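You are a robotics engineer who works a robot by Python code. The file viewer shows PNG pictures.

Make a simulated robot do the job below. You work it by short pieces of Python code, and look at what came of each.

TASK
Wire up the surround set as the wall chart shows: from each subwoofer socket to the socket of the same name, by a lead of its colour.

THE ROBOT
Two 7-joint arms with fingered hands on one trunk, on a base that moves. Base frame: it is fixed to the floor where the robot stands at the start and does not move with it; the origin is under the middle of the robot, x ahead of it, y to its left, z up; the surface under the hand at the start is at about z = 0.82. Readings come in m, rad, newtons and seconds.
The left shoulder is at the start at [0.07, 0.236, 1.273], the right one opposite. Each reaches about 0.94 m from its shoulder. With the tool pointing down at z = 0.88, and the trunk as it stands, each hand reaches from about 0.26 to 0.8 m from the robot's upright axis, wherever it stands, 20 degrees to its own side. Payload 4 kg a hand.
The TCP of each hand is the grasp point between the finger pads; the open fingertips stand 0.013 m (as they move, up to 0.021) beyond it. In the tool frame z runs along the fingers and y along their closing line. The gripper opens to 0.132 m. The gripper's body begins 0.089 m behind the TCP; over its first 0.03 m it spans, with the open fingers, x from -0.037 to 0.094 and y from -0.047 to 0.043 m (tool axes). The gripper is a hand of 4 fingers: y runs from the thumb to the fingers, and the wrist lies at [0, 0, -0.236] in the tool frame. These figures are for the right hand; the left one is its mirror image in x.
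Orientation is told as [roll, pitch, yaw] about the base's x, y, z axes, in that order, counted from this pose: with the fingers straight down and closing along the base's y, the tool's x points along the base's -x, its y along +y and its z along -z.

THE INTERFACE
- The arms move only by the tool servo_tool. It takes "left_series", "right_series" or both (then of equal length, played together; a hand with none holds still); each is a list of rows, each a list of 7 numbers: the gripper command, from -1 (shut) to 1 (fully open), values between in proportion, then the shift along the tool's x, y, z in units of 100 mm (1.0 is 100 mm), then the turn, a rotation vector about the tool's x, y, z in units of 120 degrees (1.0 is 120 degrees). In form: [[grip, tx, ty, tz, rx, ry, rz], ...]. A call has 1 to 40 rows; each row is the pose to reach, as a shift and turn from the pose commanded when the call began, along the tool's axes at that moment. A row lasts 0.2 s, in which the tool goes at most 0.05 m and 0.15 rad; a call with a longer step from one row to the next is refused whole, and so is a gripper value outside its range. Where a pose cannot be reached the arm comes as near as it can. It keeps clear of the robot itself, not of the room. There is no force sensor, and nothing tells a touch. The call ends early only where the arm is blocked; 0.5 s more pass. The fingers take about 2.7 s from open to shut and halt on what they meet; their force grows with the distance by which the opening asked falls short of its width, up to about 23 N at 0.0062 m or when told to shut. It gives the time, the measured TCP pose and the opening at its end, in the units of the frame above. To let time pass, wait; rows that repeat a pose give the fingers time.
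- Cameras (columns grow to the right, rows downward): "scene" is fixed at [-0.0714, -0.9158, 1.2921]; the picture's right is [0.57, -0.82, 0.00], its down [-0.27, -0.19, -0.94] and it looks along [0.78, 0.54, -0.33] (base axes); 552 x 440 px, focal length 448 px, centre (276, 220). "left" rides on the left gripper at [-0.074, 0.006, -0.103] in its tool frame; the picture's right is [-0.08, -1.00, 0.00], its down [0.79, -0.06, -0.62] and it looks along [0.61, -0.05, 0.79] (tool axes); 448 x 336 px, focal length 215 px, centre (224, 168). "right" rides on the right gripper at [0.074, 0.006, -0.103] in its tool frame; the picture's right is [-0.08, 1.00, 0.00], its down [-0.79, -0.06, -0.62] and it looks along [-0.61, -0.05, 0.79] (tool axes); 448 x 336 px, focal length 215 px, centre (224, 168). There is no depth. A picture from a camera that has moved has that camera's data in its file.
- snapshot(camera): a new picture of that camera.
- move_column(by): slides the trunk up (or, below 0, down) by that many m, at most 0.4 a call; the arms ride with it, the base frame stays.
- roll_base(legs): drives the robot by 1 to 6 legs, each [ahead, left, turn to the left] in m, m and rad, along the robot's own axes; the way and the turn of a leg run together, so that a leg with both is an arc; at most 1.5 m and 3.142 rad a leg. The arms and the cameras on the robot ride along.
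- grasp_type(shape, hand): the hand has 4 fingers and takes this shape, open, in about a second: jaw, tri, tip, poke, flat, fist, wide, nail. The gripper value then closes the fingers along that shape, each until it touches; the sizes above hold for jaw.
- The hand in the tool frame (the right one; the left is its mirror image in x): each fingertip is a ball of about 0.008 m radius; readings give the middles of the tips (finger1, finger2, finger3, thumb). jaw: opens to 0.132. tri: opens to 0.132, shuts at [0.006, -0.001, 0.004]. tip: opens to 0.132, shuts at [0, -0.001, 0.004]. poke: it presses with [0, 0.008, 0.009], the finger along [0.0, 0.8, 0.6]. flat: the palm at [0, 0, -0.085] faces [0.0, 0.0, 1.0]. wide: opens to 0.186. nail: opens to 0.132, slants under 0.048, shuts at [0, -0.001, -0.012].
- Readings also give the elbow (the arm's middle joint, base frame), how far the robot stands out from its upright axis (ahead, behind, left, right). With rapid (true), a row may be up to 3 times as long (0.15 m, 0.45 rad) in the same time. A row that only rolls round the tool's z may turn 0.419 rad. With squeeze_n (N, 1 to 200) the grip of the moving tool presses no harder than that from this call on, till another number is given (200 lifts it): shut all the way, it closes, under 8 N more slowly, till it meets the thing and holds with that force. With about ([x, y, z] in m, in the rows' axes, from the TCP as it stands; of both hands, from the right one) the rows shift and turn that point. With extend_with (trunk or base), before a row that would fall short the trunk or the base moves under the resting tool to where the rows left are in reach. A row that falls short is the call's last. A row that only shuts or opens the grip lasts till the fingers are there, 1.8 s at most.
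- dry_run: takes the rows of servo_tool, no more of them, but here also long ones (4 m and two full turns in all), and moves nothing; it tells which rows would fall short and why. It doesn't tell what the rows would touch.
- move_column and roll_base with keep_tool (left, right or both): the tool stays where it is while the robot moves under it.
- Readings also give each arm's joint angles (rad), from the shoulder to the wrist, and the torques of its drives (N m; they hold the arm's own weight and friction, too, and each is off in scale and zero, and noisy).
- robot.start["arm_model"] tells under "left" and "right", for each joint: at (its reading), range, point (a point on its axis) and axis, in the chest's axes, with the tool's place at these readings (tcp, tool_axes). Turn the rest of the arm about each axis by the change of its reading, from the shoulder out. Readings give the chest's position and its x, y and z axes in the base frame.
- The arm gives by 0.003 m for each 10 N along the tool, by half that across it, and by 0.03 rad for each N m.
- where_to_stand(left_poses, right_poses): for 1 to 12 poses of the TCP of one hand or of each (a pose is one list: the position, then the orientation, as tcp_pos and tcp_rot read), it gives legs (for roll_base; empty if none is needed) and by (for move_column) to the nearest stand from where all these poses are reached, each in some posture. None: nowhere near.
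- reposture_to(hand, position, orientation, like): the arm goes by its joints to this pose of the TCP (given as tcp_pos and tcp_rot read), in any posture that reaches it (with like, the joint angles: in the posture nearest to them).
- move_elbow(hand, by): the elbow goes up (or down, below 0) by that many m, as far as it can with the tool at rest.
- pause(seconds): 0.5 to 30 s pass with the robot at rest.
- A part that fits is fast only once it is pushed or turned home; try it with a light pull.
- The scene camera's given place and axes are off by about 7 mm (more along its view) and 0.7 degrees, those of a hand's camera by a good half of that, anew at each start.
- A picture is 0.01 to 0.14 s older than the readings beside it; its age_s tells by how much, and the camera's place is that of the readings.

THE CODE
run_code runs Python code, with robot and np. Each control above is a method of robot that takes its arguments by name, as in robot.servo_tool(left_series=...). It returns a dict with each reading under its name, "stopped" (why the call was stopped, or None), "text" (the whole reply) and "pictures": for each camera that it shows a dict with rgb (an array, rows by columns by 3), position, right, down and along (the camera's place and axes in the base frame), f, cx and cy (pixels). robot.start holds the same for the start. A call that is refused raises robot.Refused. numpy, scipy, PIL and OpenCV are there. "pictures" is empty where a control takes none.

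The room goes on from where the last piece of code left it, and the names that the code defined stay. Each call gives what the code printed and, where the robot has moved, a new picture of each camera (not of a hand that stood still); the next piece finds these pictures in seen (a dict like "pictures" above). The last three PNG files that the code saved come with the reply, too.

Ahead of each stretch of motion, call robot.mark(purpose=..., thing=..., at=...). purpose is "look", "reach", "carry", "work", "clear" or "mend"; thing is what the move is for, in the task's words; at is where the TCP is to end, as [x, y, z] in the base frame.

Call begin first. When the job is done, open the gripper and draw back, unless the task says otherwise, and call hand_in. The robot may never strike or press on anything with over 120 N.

Request:
begin()

```text
The code runs in /workdir/runs/start0.
time: 0.0
left_tcp_pos: [0.5624, 0.073, 1.2742]
left_tcp_rot: [0.002, 0.002, 0.0]
left_opening: 0.1316
left_shape: jaw
left_fingertips: [[-0.0226, 0.0746, 0.0054], [-0.0006, 0.074, 0.0044], [0.0225, 0.0745, 0.0053], [0.0, -0.0764, 0.004]]
left_joint angles: [2.62, -0.01, -2.47, 1.335, -1.03, 1.208, -1.962]
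left_joint torques: [16.78, 5.36, 1.56, -9.44, 0.23, 0.04, 0.18]
left_elbow: [0.2653, 0.2123, 1.5642]
right_tcp_pos: [0.4506, -0.3767, 1.2819]
right_tcp_rot: [0.0, 0.001, 0.0]
right_opening: 0.1318
right_shape: jaw
right_fingertips: [[0.0222, 0.0743, 0.0046], [0.0, 0.0732, 0.0049], [-0.0229, 0.0737, 0.0042], [0.0004, -0.0757, 0.0042]]
right_joint angles: [-0.175, 2.557, 0.4, 1.726, -1.435, 0.958, 0.531]
right_joint torques: [11.31, 8.96, 5.46, -5.21, 0.0, -0.01, -0.05]
right_elbow: [0.1481, -0.418, 1.5591]
trunk travel left (down, up): [-0.753, 0.187]
robot x, y, heading: [-0.0002, -0.002, 0.001]
stands out: [0.664, 0.288, 0.303, 0.501]
chest position: [0.0027, -0.0026, 1.2728]
chest axes: [[1.0, 0.0, -0.0031], [0.0, 1.0, 0.0012], [0.0031, -0.0012, 1.0]]
at 0 s; pictures: scene, right, left
```

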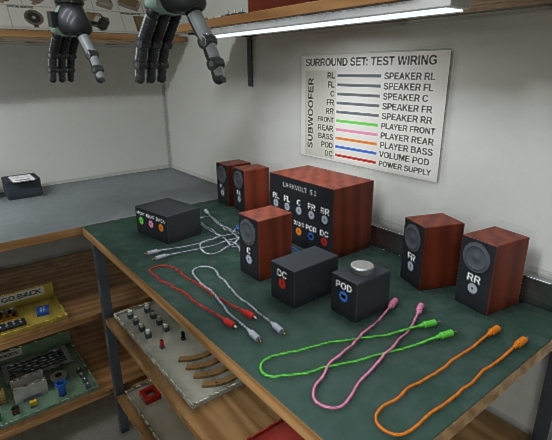

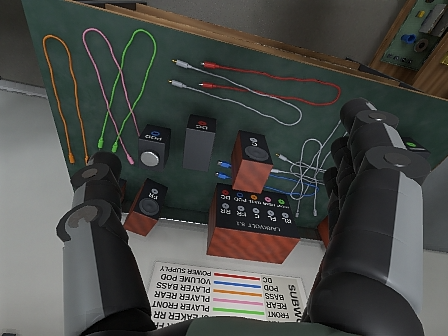

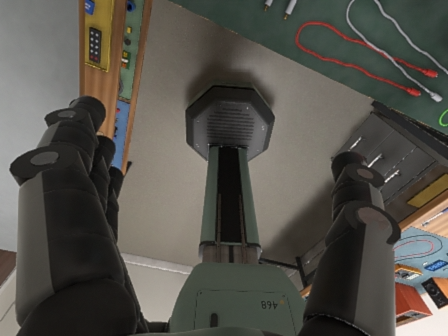

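```python
import numpy as np, cv2, os
from PIL import Image
print(os.getcwd())
st=robot.start
print(st.keys())
for k,p in st['pictures'].items():
    print(k,{a:(b if a!='rgb' else b.shape) for a,b in p.items()})
print(st['arm_model'])
def save(p,name,scale=3,crop=None):
    im=p['rgb'] if isinstance(p,dict) else p
    if crop: im=im[crop[1]:crop[3],crop[0]:crop[2]]
    im=cv2.resize(np.ascontiguousarray(im),None,fx=scale,fy=scale,interpolation=cv2.INTER_CUBIC)
    Image.fromarray(im).save(name)
save(st['pictures']['scene'],'a.png',3)
save(st['pictures']['right'],'b.png',3)
save(st['pictures']['left'],'c.png',3)
```

```text
/workdir/runs/start0
dict_keys(['stopped', 'text', 'time', 'left_tcp_pos', 'left_tcp_rot', 'left_opening', 'left_shape', 'left_fingertips', 'left_joint angles', 'left_joint torques', 'left_elbow', 'right_tcp_pos', 'right_tcp_rot', 'right_opening', 'right_shape', 'right_fingertips', 'right_joint angles', 'right_joint torques', 'right_elbow', 'trunk travel left (down, up)', 'robot x, y, heading', 'stands out', 'chest position', 'chest axes', 'pictures', 'arm_model'])
scene {'position': array([-0.0714, -0.9158,  1.2921]), 'right': array([ 0.5686, -0.8226,  0.    ]), 'down': array([-0.2703, -0.1868, -0.9445]), 'along': array([ 0.777 ,  0.537 , -0.3286]), 'f': 447.8, 'cx': 276.0, 'cy': 220.0, 'age_s': 0.032, 'rgb': (440, 552, 3)}
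right {'position': array([ 0.3785, -0.3696,  1.3831]), 'right': array([7.65e-02, 9.97e-01, 5.00e-04]), 'down': array([ 0.7858, -0.0605,  0.6156]), 'along': array([ 0.6138, -0.0467, -0.7881]), 'f': 215.4, 'cx': 224.0, 'cy': 168.0, 'age_s': 0.034, 'rgb': (336, 448, 3)}
left {'position': array([0.6394, 0.0784, 1.3774]), 'right': array([ 7.72e-02, -9.97e-01, -2.00e-04]), 'down': array([-0.7849, -0.0609,  0.6167]), 'along': array([-0.6149, -0.0474, -0.7872]), 'f': 215.4, 'cx': 224.0, 'cy': 168.0, 'age_s': 0.026, 'rgb': (336, 448, 3)}
{'left': {'at': [2.61991, -0.01047, -2.46912, 1.33448, -1.02922, 1.20759, -1.96245], 'range': [[-1.15192, 2.96706], [-0.40143, 2.56563], [-2.56563, 2.56563], [0.03491, 2.51327], [-1.46608, 1.46608], [-2.00713, 2.00713], [-3.00197, 3.00197]], 'point': [[0.0661, 0.1637, 0.0003], [0.0661, 0.237, 0.0002], [0.1178, 0.236, 0.0907], [0.2595, 0.2141, 0.2896], [0.4863, 0.048, 0.269], [0.5543, 0.0759, 0.2414], [0.5546, 0.0759, 0.1864]], 'axis': [[0.0, -1.0, 0.0012], [-0.8685, 0.0006, 0.4957], [-0.4956, 0.0095, -0.8685], [0.5452, 0.7819, -0.3025], [-0.3235, -0.1367, -0.9363], [-0.3817, 0.9243, -0.003], [-0.0051, 0.0012, 1.0]], 'slides': [False, False, False, False, False, False, False], 'tcp': [0.5555, 0.0757, 0.005], 'tool_axes': [[-1.0, 0.0, -0.0051], [0.0, 1.0, -0.0012], [0.0051, -0.0012, -1.0]]}, 'right': {'at': [-0.17418, 2.55621, 0.39933, 1.727, -1.43414, 0.95819, 0.53128], 'range': [[-1.15192, 2.96706], [-0.40143, 2.56563], [-2.56563, 2.56563], [0.03491, 2.51327], [-1.46608, 1.46608], [-2.00713, 2.00713], [-3.00197, 3.00197]], 'point': [[0.0661, -0.1608, 0.0007], [0.0661, -0.234, 0.0008], [0.0809, -0.2915, 0.0864], [0.145, -0.4154, 0.288], [0.4093, -0.3172, 0.293], [0.442, -0.3727, 0.2481], [0.4423, -0.3727, 0.1931]], 'axis': [[0.0, -1.0, 0.0012], [-0.9854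, 0.0002, 0.1702], [0.1419, -0.5515, 0.822], [-0.2964, 0.7686, 0.5669], [0.2871, -0.4944, 0.8205], [0.862, 0.5069, 0.0038], [0.0053, -0.0015, -1.0]], 'slides': [False, False, False, False, False, False, False], 'tcp': [0.4433, -0.373, 0.0118], 'tool_axes': [[-1.0, -0.0003, -0.0053], [-0.0003, 1.0, -0.0015], [0.0053, -0.0015, -1.0]]}}
at 0 s; pictures: a.png, b.png, c.png
```

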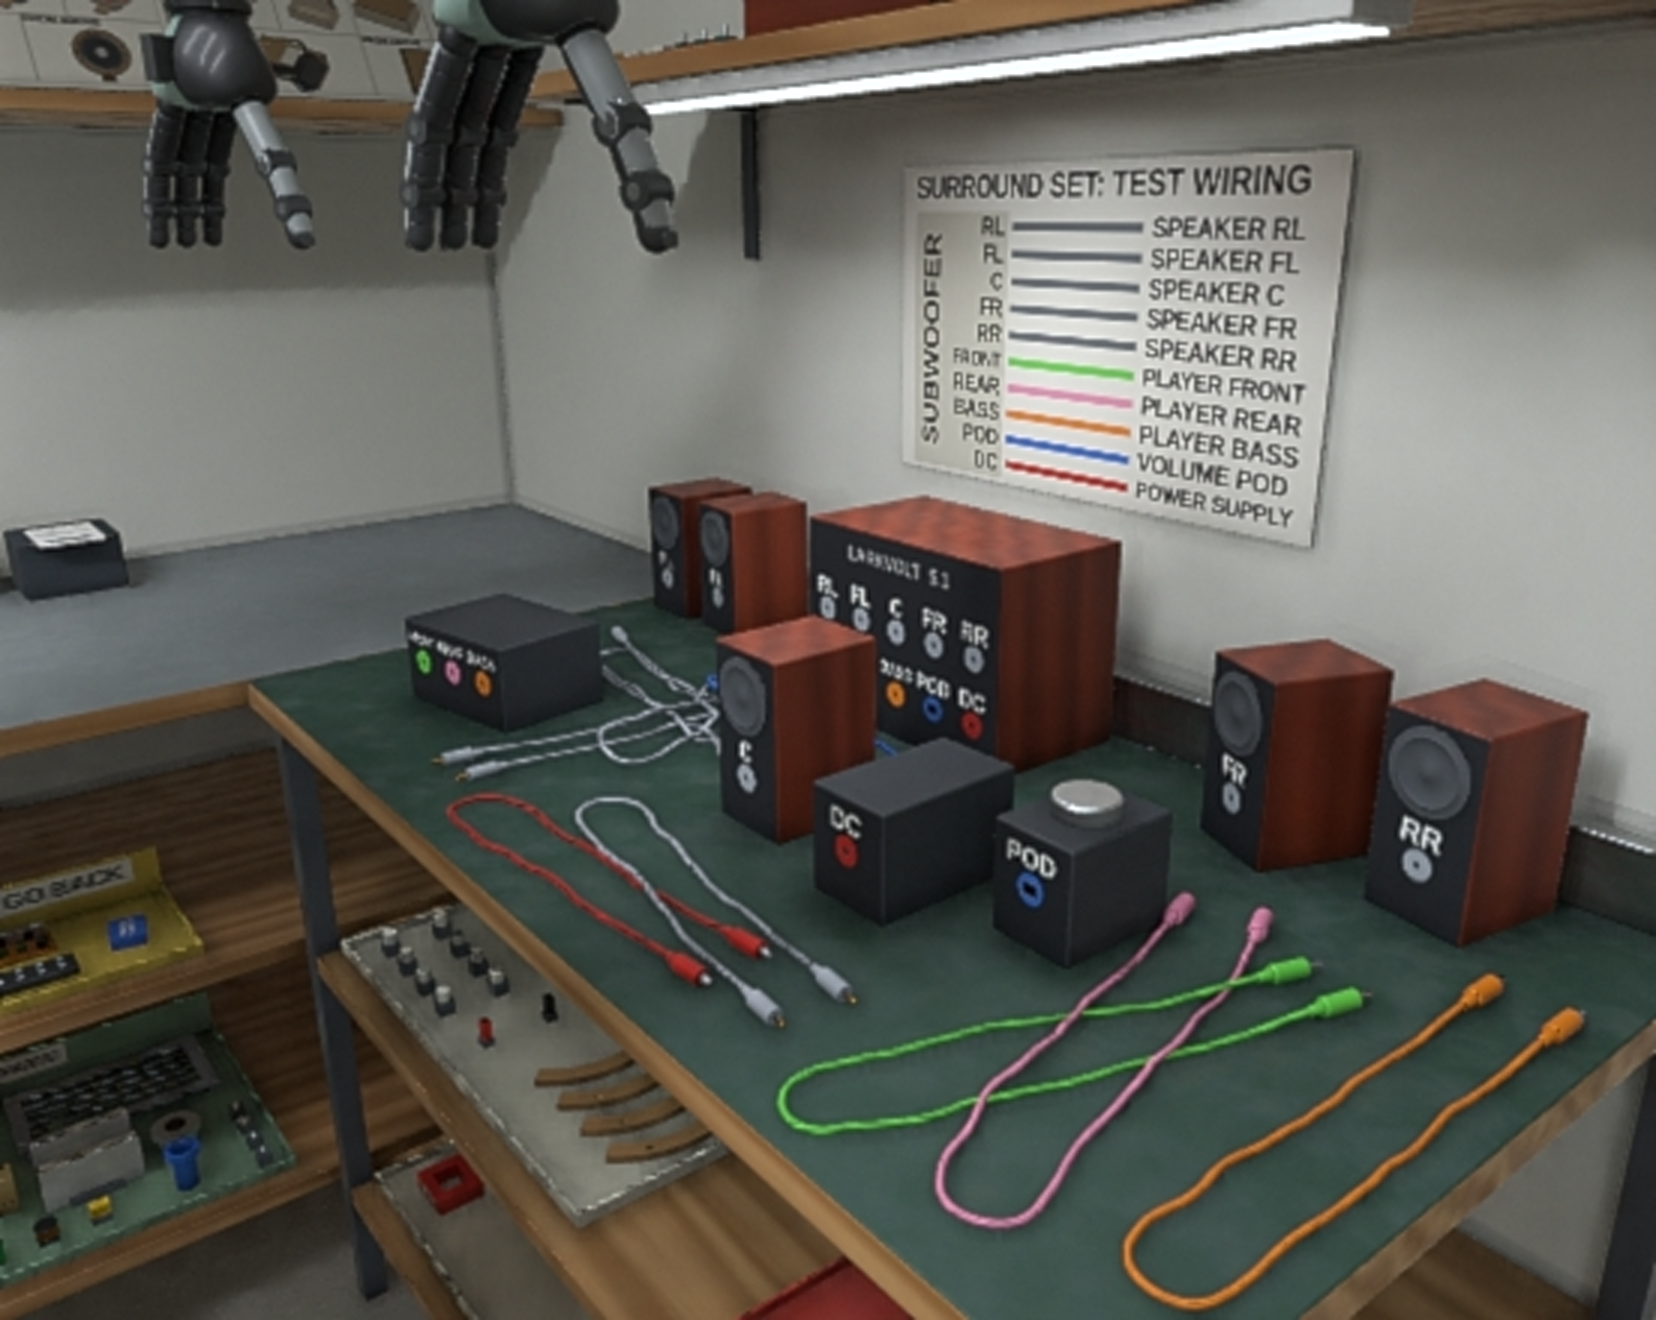

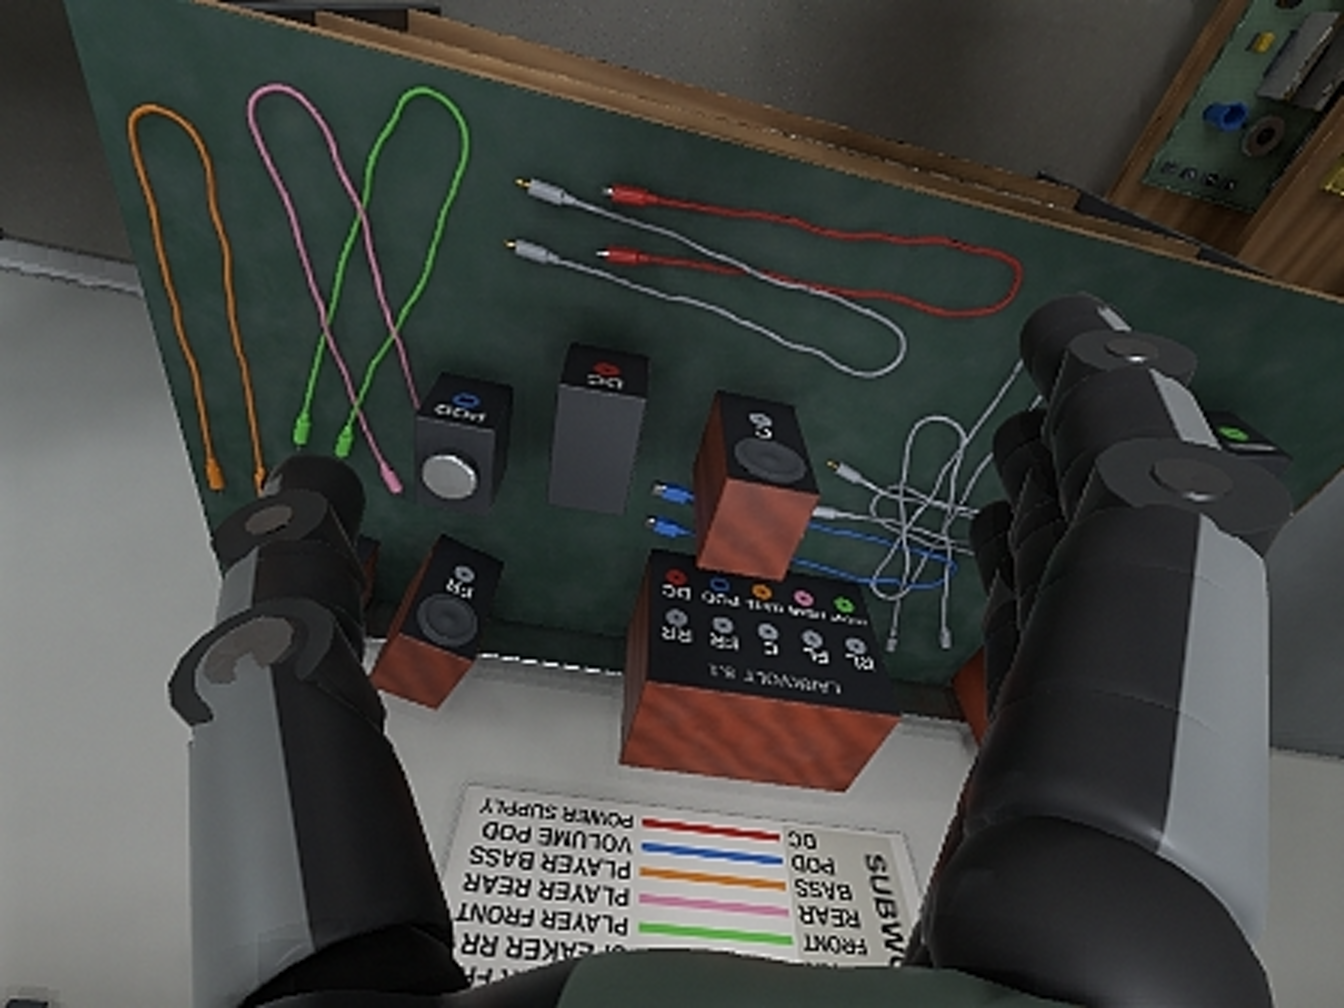

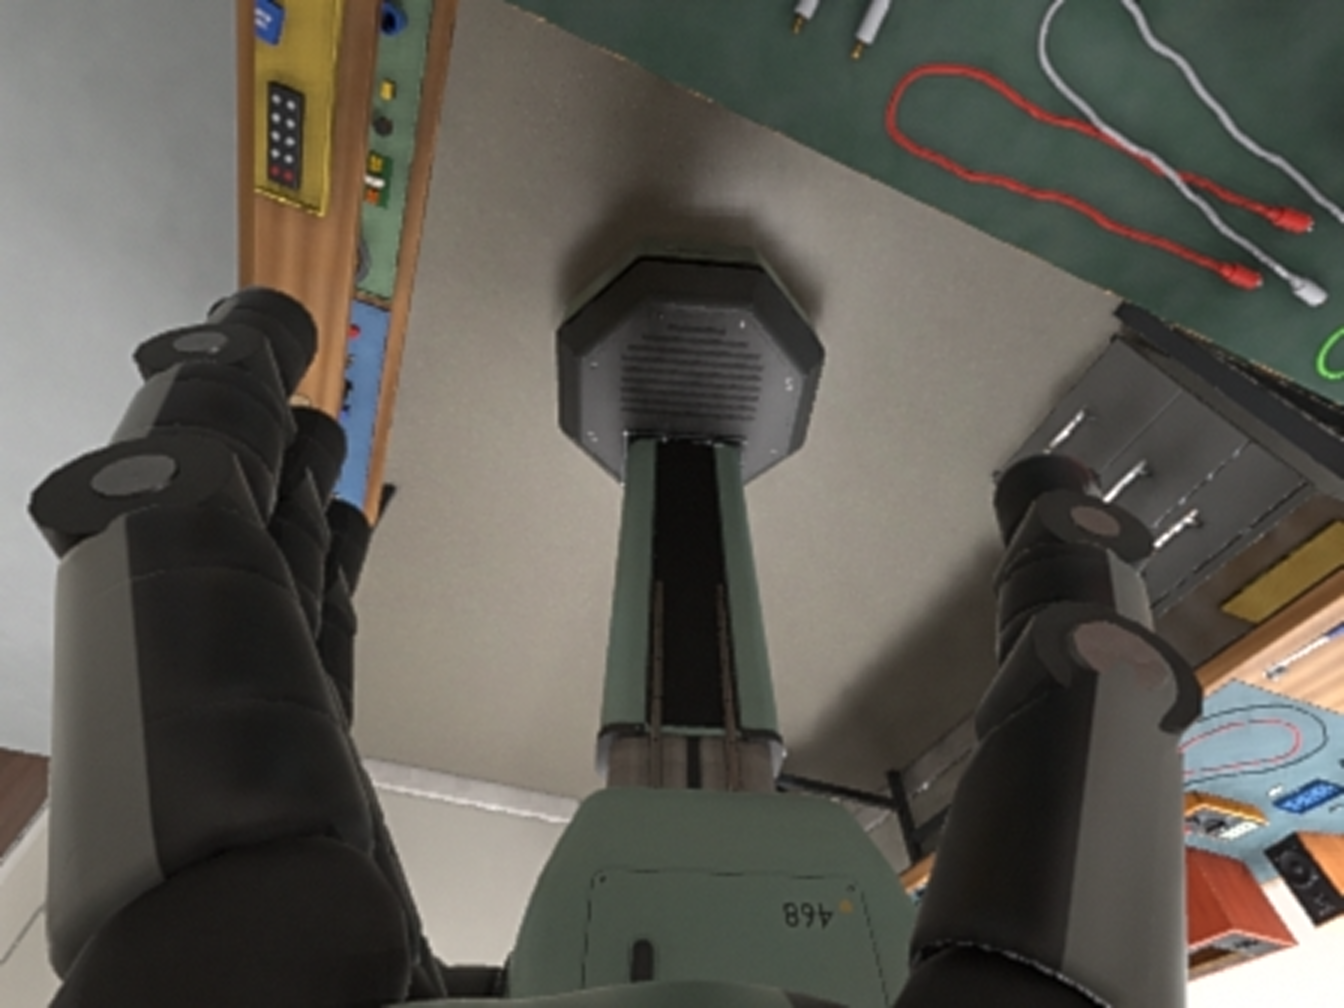

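```python
def ray(p,u,v):
    d=p['along']+p['right']*(u-p['cx'])/p['f']+p['down']*(v-p['cy'])/p['f']
    return d/np.linalg.norm(d)
def onz(p,u,v,z=0.82):
    d=ray(p,u,v); t=(z-p['position'][2])/d[2]
    return p['position']+t*d
def proj(p,X):
    X=np.asarray(X,float)-p['position']
    z=X@p['along']
    return np.stack([p['cx']+p['f']*(X@p['right'])/z,p['cy']+p['f']*(X@p['down'])/z],-1)
def tri(obs):
    A=np.zeros((3,3));b=np.zeros(3)
    for p,u,v in obs:
        d=ray(p,u,v);M=np.eye(3)-np.outer(d,d);A+=M;b+=M@p['position']
    X=np.linalg.solve(A,b)
    return X,[np.round(proj(p,X)-[u,v],1) for p,u,v in obs]
def ortho(p,xr,yr,z=0.82,res=0.001,grid=0.1):
    # picture: up = +x, left = +y
    xs=np.arange(xr[1],xr[0],-res);ys=np.arange(yr[1],yr[0],-res)
    X,Y=np.meshgrid(xs,ys,indexing='ij')
    P=np.stack([X,Y,np.full_like(X,z)],-1)
    uv=proj(p,P).astype(np.float32)
    dep=(P-p['position'])@p['along']
    im=cv2.remap(p['rgb'],uv[...,0],uv[...,1],cv2.INTER_CUBIC)
    im[dep<0]=0
    if grid:
        for x in np.arange(np.ceil(xr[0]/grid)*grid,xr[1],grid):
            r=int(round((xr[1]-x)/res));cv2.line(im,(0,r),(12,r),(255,255,0),1);cv2.putText(im,'%.2f'%x,(14,r+4),0,0.45,(255,255,0),1)
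            for y in np.arange(np.ceil(yr[0]/grid)*grid,yr[1],grid):
                c=int(round((yr[1]-y)/res));cv2.drawMarker(im,(c,r),(255,255,0),cv2.MARKER_CROSS,7,1)
        for y in np.arange(np.ceil(yr[0]/grid)*grid,yr[1],grid):
            c=int(round((yr[1]-y)/res));cv2.putText(im,'%.2f'%y,(c-18,14),0,0.45,(255,255,0),1)
    return im
P0=st['pictures']
Image.fromarray(ortho(P0['scene'],(0.1,1.4),(-1.0,0.5))).save('a.png')
Image.fromarray(ortho(P0['right'],(0.1,1.4),(-1.0,0.5))).save('b.png')
Image.fromarray(ortho(P0['left'],(0.1,1.4),(-1.0,0.5))).save('c.png')
for n,(a,b) in dict(DC=((846,851),(607,369)),POD=((1030,889),(466,400)),C=((746,778),(760,419)),FR=((1231,797),(464,573)),sRL=((828,607),(854,646)),sFL=((861,619),(811,639)),sC=((896,631),(767,632)),sFR=((933,644),(722,625)),sRR=((973,658),(676,618)),sBASS=((895,694),(762,592)),sPOD=((932,709),(719,584)),sDC=((971,726),(675,577)),FRONT=((423,660),(1234,434)),red1=((687,968),(628,195)),green1=((1289,970),(345,441)),or2=((1563,1027),(215,475))).items():
    print(n,tri([(P0['scene'],(a[0]+.5)/3-.5,(a[1]+.5)/3-.5),(P0['right'],(b[0]+.5)/3-.5,(b[1]+.5)/3-.5)]))
```

```text
DC (array([ 0.62965049, -0.44665484,  0.85845223]), [array([ 0.4, -0.2]), array([ 0.2, -0.3])])
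POD (array([ 0.64948183, -0.57866472,  0.86076384]), [array([ 0.2, -0.1]), array([ 0.1, -0.2])])
C (array([ 0.69119366, -0.31088359,  0.8570973 ]), [array([ 0.6, -0.3]), array([ 0.3, -0.5])])
FR (array([ 0.86224076, -0.63995505,  0.86175644]), [array([ 0.1, -0.1]), array([ 0.1, -0.1])])
sRL (array([ 0.9490898 , -0.21226702,  0.91771857]), [array([ 0.9, -0.6]), array([ 0.5, -0.8])])
sFL (array([ 0.93361295, -0.26020285,  0.91804616]), [array([ 0.8, -0.6]), array([ 0.4, -0.7])])
sC (array([ 0.91754523, -0.30835137,  0.91920339]), [array([ 0.7, -0.5]), array([ 0.4, -0.6])])
sFR (array([ 0.90169084, -0.35627803,  0.92019251]), [array([ 0.7, -0.5]), array([ 0.3, -0.6])])
sRR (array([ 0.88666936, -0.40419032,  0.92076814]), [array([ 0.6, -0.5]), array([ 0.3, -0.6])])
sBASS (array([ 0.92040239, -0.30683126,  0.85699913]), [array([ 0.7, -0.5]), array([ 0.4, -0.6])])
sPOD (array([ 0.90291946, -0.35612216,  0.8583297 ]), [array([ 0.6, -0.4]), array([ 0.3, -0.5])])
sDC (array([ 0.88707806, -0.40487487,  0.85874565]), [array([ 0.7, -0.5]), array([ 0.4, -0.6])])
FRONT (array([0.74926762, 0.14762927, 0.84796885]), [array([0.4, 0. ]), array([ 0.4, -0.2])])
red1 (array([ 0.49719692, -0.41362016,  0.82103924]), [array([ 0.9, -0.3]), array([ 0.4, -0.7])])
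green1 (array([ 0.70847702, -0.7324631 ,  0.82225155]), [array([-0.8,  0.6]), array([-0.3,  0.5])])
or2 (array([ 0.73844125, -0.88583817,  0.8228252 ]), [array([-0.6,  0.5]), array([-0.3,  0.3])])
at 0 s; pictures: a.png, b.png, c.png
```

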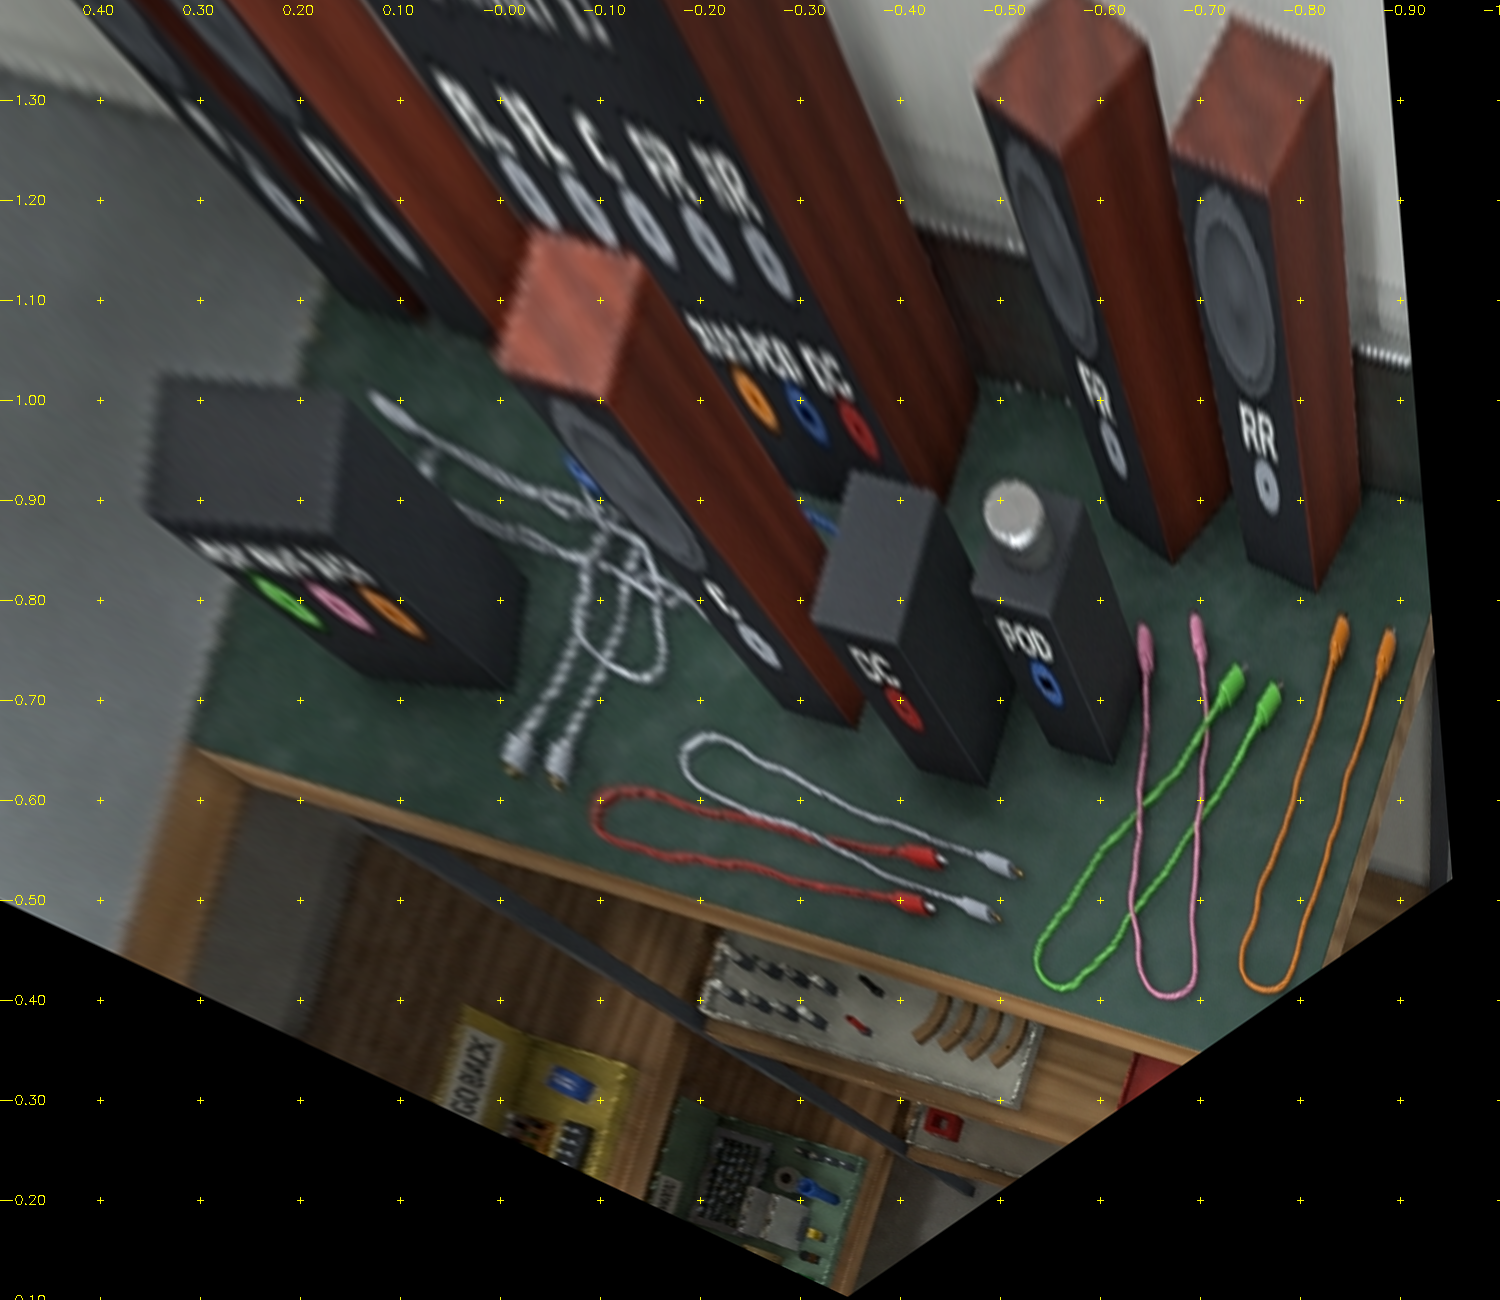

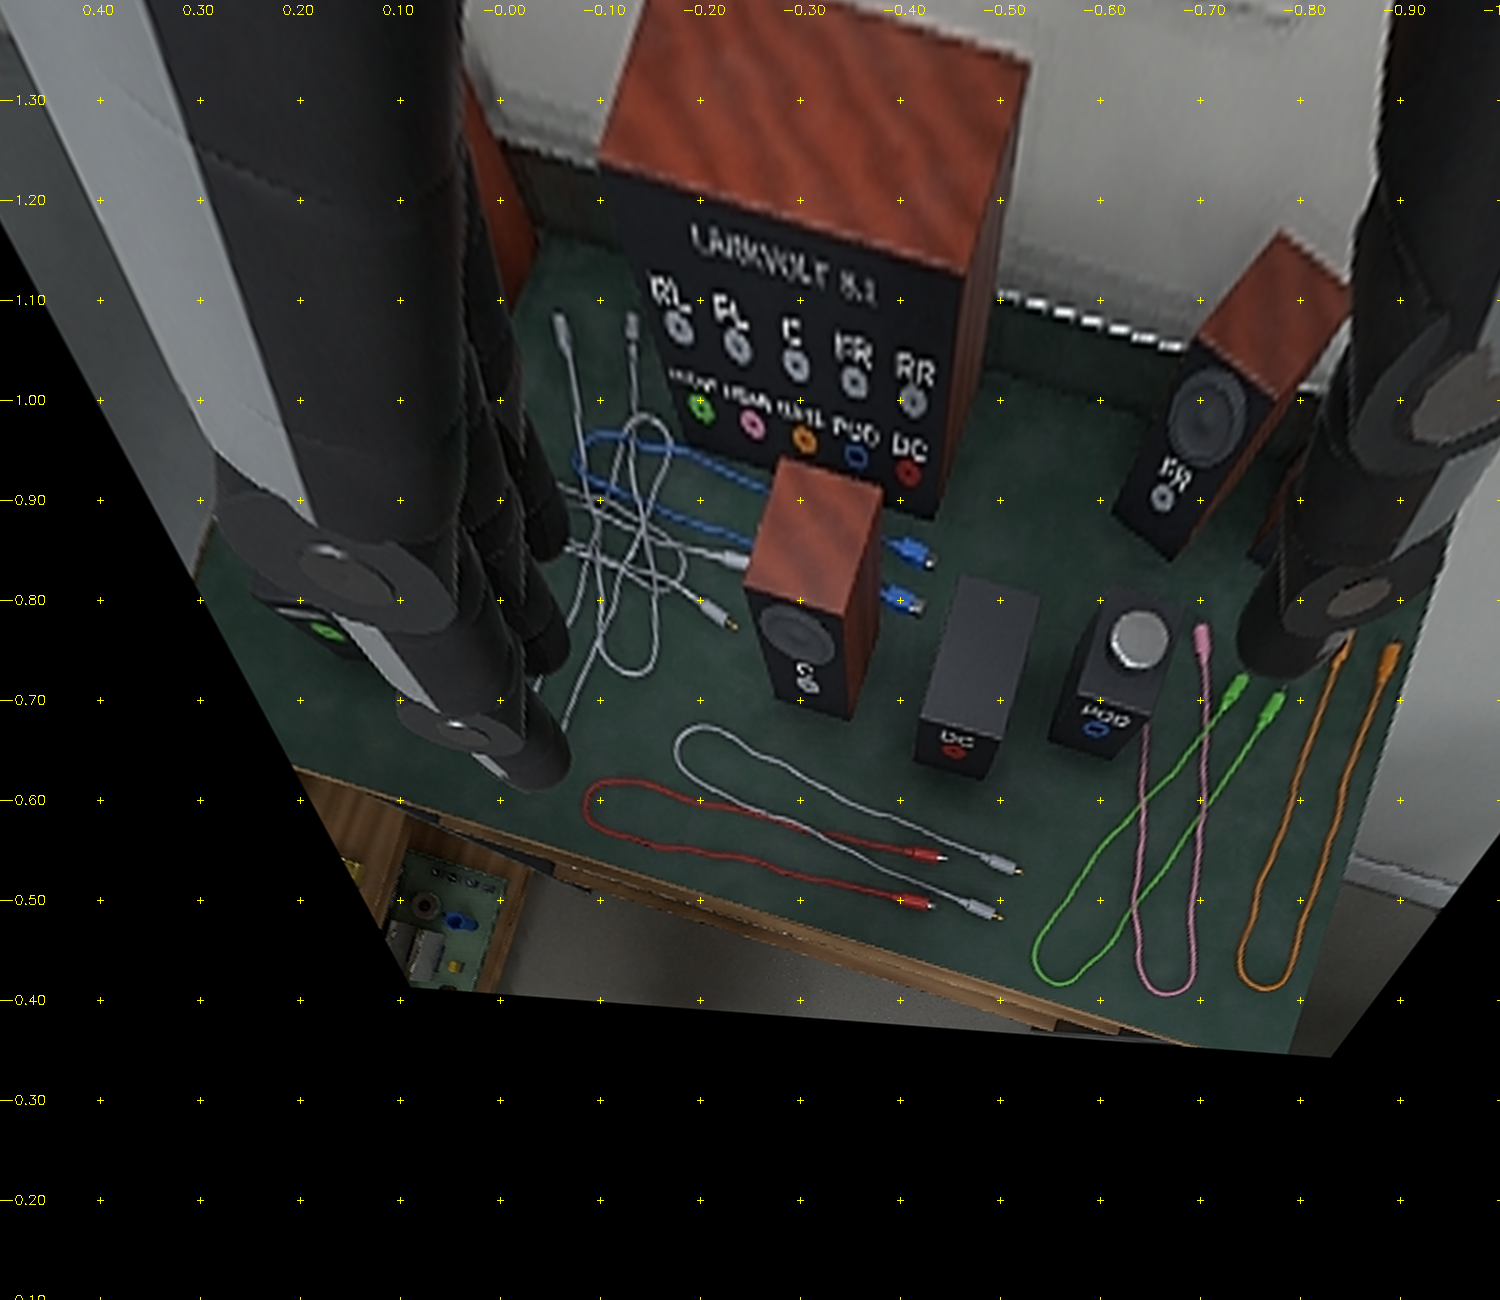

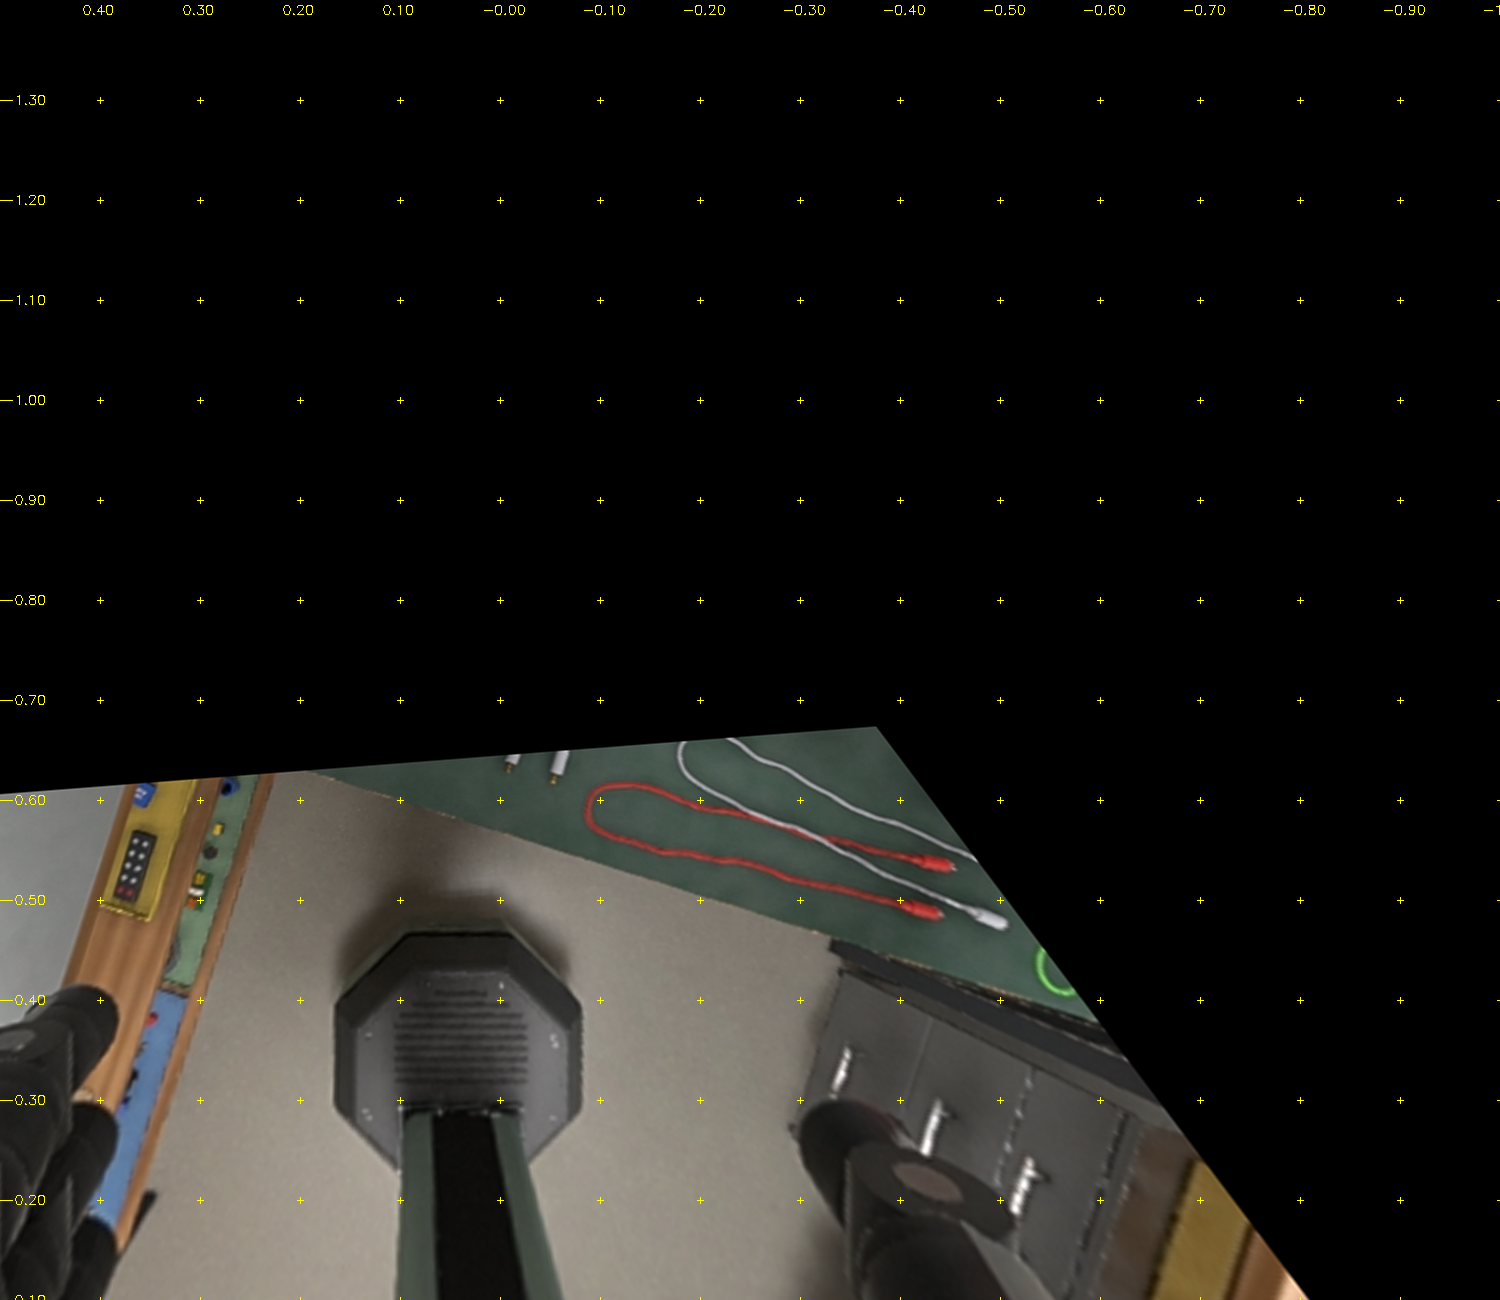

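```python
import time
psi=np.radians(-17.0)
U=np.array([np.cos(psi),np.sin(psi),0]);V=np.array([-np.sin(psi),np.cos(psi),0]);W=np.array([0,0,1.])
RT=np.stack([U,V,W],1)
def T(X): return np.asarray(X)@RT
def B(x): return np.asarray(x)@RT.T
np.set_printoptions(precision=4,suppress=True,linewidth=160)
s3=lambda a:((a[0]+.5)/3-.5,(a[1]+.5)/3-.5)
L=P0['left'];S=P0['scene'];Rr=P0['right']
for n,a in dict(cab1=(995,475),cab2=(1115,335),leg=(915,865),leg2=(790,790),wall1=(365,765),wall2=(575,800),base_r=(825,355),base_f=(700,245),lleg=(385,495)).items():
    print(n,T(onz(L,*s3(a),z=0.0)))
for n,a in dict(bench1=(1200,665),bench2=(1344,555),b3=(900,880),b4=(1120,305),b5=(1344,420)).items():
    print(n,T(onz(L,*s3(a),z=0.815)))
for n,(a,b) in dict(subTR=((1001,571),(645,684)),subTL=((811,516),(899,716)),subTRb=((1121,542),(620,763)),subTLb=((927,497),(850,791)),Ctl=((717,637),(819,492)),Ctr=((775,665),(724,478)),Ctrb=((874,636),(696,570)),Ctlb=((812,616),(783,580)),Cbr=((781,843),(720,391)),DCtl=((815,781),(643,398)),DCtr=((880,818),(560,386)),DCtrb=((1013,764),(548,505)),DCbr=((882,923),(572,344)),PODtl=((997,816),(497,430)),PODtr=((1071,852),(416,418)),PODbr=((1067,966),(443,373)),FRtl=((1216,652),(475,660)),FRtr=((1268,682),(410,633)),FRbr=((1259,870),(441,535)),chartBR=((1311,546),(468,785)),chartBL=((903,463),(905,835))).items():
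    X,e=tri([(S,*s3(a)),(Rr,*s3(b))]);print(n,T(X),e)
for n,a in dict(RRbl=(1366,899),RRbr=(1461,945),RRbb=(1556,908),FRbl=(1202,829),FRbr=(1259,870),FRbb=(1368,855),PLbl=(414,695),PLbr=(503,729),PLbb=(604,697),FLbl=(703,624),RLbl=(655,604),RLbr=(689,617),Cbl=(722,809),Cbr=(781,843),DCbl=(815,887),DCbr=(882,923),PODbl=(994,926),PODbr=(1067,966),corner=(250,682),edge=(965,1318),e2=(1320,1300),e3=(1655,1020)).items():
    print(n,T(onz(S,*s3(a),z=0.815)))
```

```text
cab1 [-0.016  -0.8786  0.    ]
cab2 [ 0.3978 -0.8784  0.    ]
leg [-2.0365 -2.0166  0.    ]
leg2 [-1.6336 -1.1296  0.    ]
wall1 [-2.0773  0.5246  0.    ]
wall2 [-2.0378 -0.3245  0.    ]
base_r [ 0.1176 -0.2966  0.    ]
base_f [0.2372 0.0647 0.    ]
lleg [-0.6661  0.5977  0.    ]
bench1 [ 0.183  -0.6734  0.815 ]
bench2 [ 0.3973 -0.6611  0.815 ]
b3 [-0.5524 -0.6799  0.815 ]
b4 [ 0.5341 -0.1865  0.815 ]
b5 [ 0.5248 -0.4852  0.815 ]
subTR [ 0.9673 -0.1563  1.0051] [array([ 1.2, -1.2]), array([ 0.7, -1.4])]
subTL [0.9705 0.1027 1.0017] [array([ 0.7, -0.5]), array([ 0.4, -0.7])]
subTRb [ 1.1128 -0.1565  1.0048] [array([ 0.4, -0.5]), array([ 0.2, -0.5])]
subTLb [1.1317 0.1168 0.9952] [array([ 0.2, -0.2]), array([ 0.1, -0.2])]
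Ctl [ 0.7505 -0.0588  0.9644] [array([-0.,  0.]), array([-0.,  0.])]
Ctr [ 0.7521 -0.1367  0.9634] [array([ 0.8, -0.4]), array([ 0.5, -0.7])]
Ctrb [ 0.8504 -0.1349  0.9665] [array([ 1.1, -0.8]), array([ 0.6, -1. ])]
Ctlb [ 0.8504 -0.0541  0.9625] [array([ 0.8, -0.5]), array([ 0.4, -0.7])]
Cbr [ 0.7566 -0.1312  0.812 ] [array([-0.2,  0.1]), array([-0.1,  0.1])]
DCtl [ 0.7314 -0.2094  0.9003] [array([ 0.3, -0.2]), array([ 0.2, -0.3])]
DCtr [ 0.7352 -0.2781  0.8974] [array([ 1.1, -0.6]), array([ 0.5, -0.8])]
DCtrb [ 0.8625 -0.2755  0.9007] [array([ 0.3, -0.2]), array([ 0.2, -0.3])]
DCbr [ 0.7359 -0.2789  0.8165] [array([ 0.4, -0.2]), array([ 0.2, -0.3])]
PODtl [ 0.792  -0.328   0.8991] [array([-0.2,  0.2]), array([-0.1,  0.2])]
PODtr [ 0.7921 -0.3952  0.9006] [array([ 0.5, -0.4]), array([ 0.3, -0.4])]
PODbr [ 0.7929 -0.3962  0.8172] [array([-0.,  0.]), array([-0.,  0.])]
FRtl [ 1.027  -0.3232  0.9643] [array([ 0., -0.]), array([ 0., -0.])]
FRtr [ 1.0004 -0.3867  0.9639] [array([-0.1,  0.2]), array([-0.1,  0.1])]
FRbr [ 1.001  -0.397   0.8188] [array([-0.,  0.]), array([0., 0.])]
chartBR [ 1.1588 -0.3115  1.0242] [array([ 0.2, -0.2]), array([ 0.1, -0.2])]
chartBL [1.174  0.2004 1.0152] [array([ 0.7, -0.8]), array([ 0.3, -0.9])]
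RRbl [ 1.0301 -0.4666  0.815 ]
RRbr [ 1.023  -0.5405  0.815 ]
RRbb [ 1.1237 -0.557   0.815 ]
FRbl [ 1.0307 -0.324   0.815 ]
FRbr [ 1.0075 -0.393   0.815 ]
FRbb [ 1.0934 -0.4302  0.815 ]
PLbl [0.6578 0.3564 0.815 ]
PLbr [0.688  0.2165 0.815 ]
PLbb [0.8051 0.2326 0.815 ]
FLbl [1.0164 0.3742 0.815 ]
RLbl [1.0149 0.4791 0.815 ]
RLbr [1.0185 0.4077 0.815 ]
Cbl [ 0.7521 -0.0567  0.815 ]
Cbr [ 0.7537 -0.1359  0.815 ]
DCbl [ 0.7315 -0.2078  0.815 ]
DCbr [ 0.7365 -0.277   0.815 ]
PODbl [ 0.7945 -0.328   0.815 ]
PODbr [ 0.7958 -0.3939  0.815 ]
corner [0.5397 0.4985 0.815 ]
edge [ 0.5409 -0.5636  0.815 ]
e2 [ 0.6753 -0.6566  0.815 ]
e3 [ 1.032  -0.6582  0.815 ]
at 0 s; pictures: none, as the robot has not moved
```

```python
def onplane(p,u,v,n,c):
    d=ray(p,u,v);t=(c-p['position']@n)/(d@n);return p['position']+t*d
print('cam',T(S['position']))
for a in [(750,108),(752,258),(1354,149),(907,167)]:
    print(a,T(onplane(S,*s3(a),U,1.16)))
for z in (1.37,1.39,1.41):
    print(z,[T(onz(S,*s3(a),z=z)) for a in [(540,92),(1000,32),(650,108),(1385,30)]])
for uu in (0.8,0.85,0.9,0.95):
    print(uu,[T(onplane(S,*s3(a),U,uu)) for a in [(540,92),(1000,32),(650,108),(1385,30)]])
def avg(cam,n=6):
    ps=[robot.snapshot(camera=cam)['pictures'][cam] for i in range(n)]
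    p=dict(ps[-1]);p['rgb']=np.clip(np.mean([q['rgb'].astype(float) for q in ps],0)+.5,0,255).astype(np.uint8)
    print(cam,'noise',np.std(ps[0]['rgb'].astype(float)-ps[1]['rgb']))
    return p
S0=avg('scene');R0=avg('right')
save(S0,'a.png',5,(20,0,300,100))
save(R0,'b.png',8,(195,130,345,225))
```

```text
cam [ 0.1995 -0.8967  1.2921]
(750, 108) [1.16   0.4633 1.3848]
(752, 258) [1.16   0.4647 1.2199]
(1354, 149) [ 1.16   -0.3062  1.3232]
(907, 167) [1.16   0.1901 1.3175]
1.37 [array([0.7487, 0.1755, 1.37  ]), array([ 0.7351, -0.3603,  1.37  ]), array([0.9313, 0.3061, 1.37  ]), array([ 0.881, -0.487,  1.37 ])]
1.39 [array([0.8897, 0.4508, 1.39  ]), array([ 0.8726, -0.2226,  1.39  ]), array([1.1191, 0.6149, 1.39  ]), array([ 1.056 , -0.3818,  1.39  ])]
1.41 [array([1.0307, 0.726 , 1.41  ]), array([ 1.0102, -0.0849,  1.41  ]), array([1.307 , 0.9237, 1.41  ]), array([ 1.2309, -0.2766,  1.41  ])]
0.8 [array([0.8   , 0.2757, 1.3773]), array([ 0.8   , -0.2953,  1.3794]), array([0.8   , 0.0904, 1.356 ]), array([ 0.8   , -0.5357,  1.3607])]
0.85 [array([0.85  , 0.3733, 1.3844]), array([ 0.85  , -0.2453,  1.3867]), array([0.85  , 0.1726, 1.3614]), array([ 0.85  , -0.5056,  1.3665])]
0.9 [array([0.9   , 0.4709, 1.3915]), array([ 0.9   , -0.1952,  1.394 ]), array([0.9   , 0.2548, 1.3667]), array([ 0.9   , -0.4756,  1.3722])]
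0.95 [array([0.95  , 0.5686, 1.3986]), array([ 0.95  , -0.1451,  1.4012]), array([0.95 , 0.337, 1.372]), array([ 0.95  , -0.4455,  1.3779])]
scene noise 1.0981897952987711
right noise 3.0250994711154275
at 0 s; pictures: a.png, b.png
```

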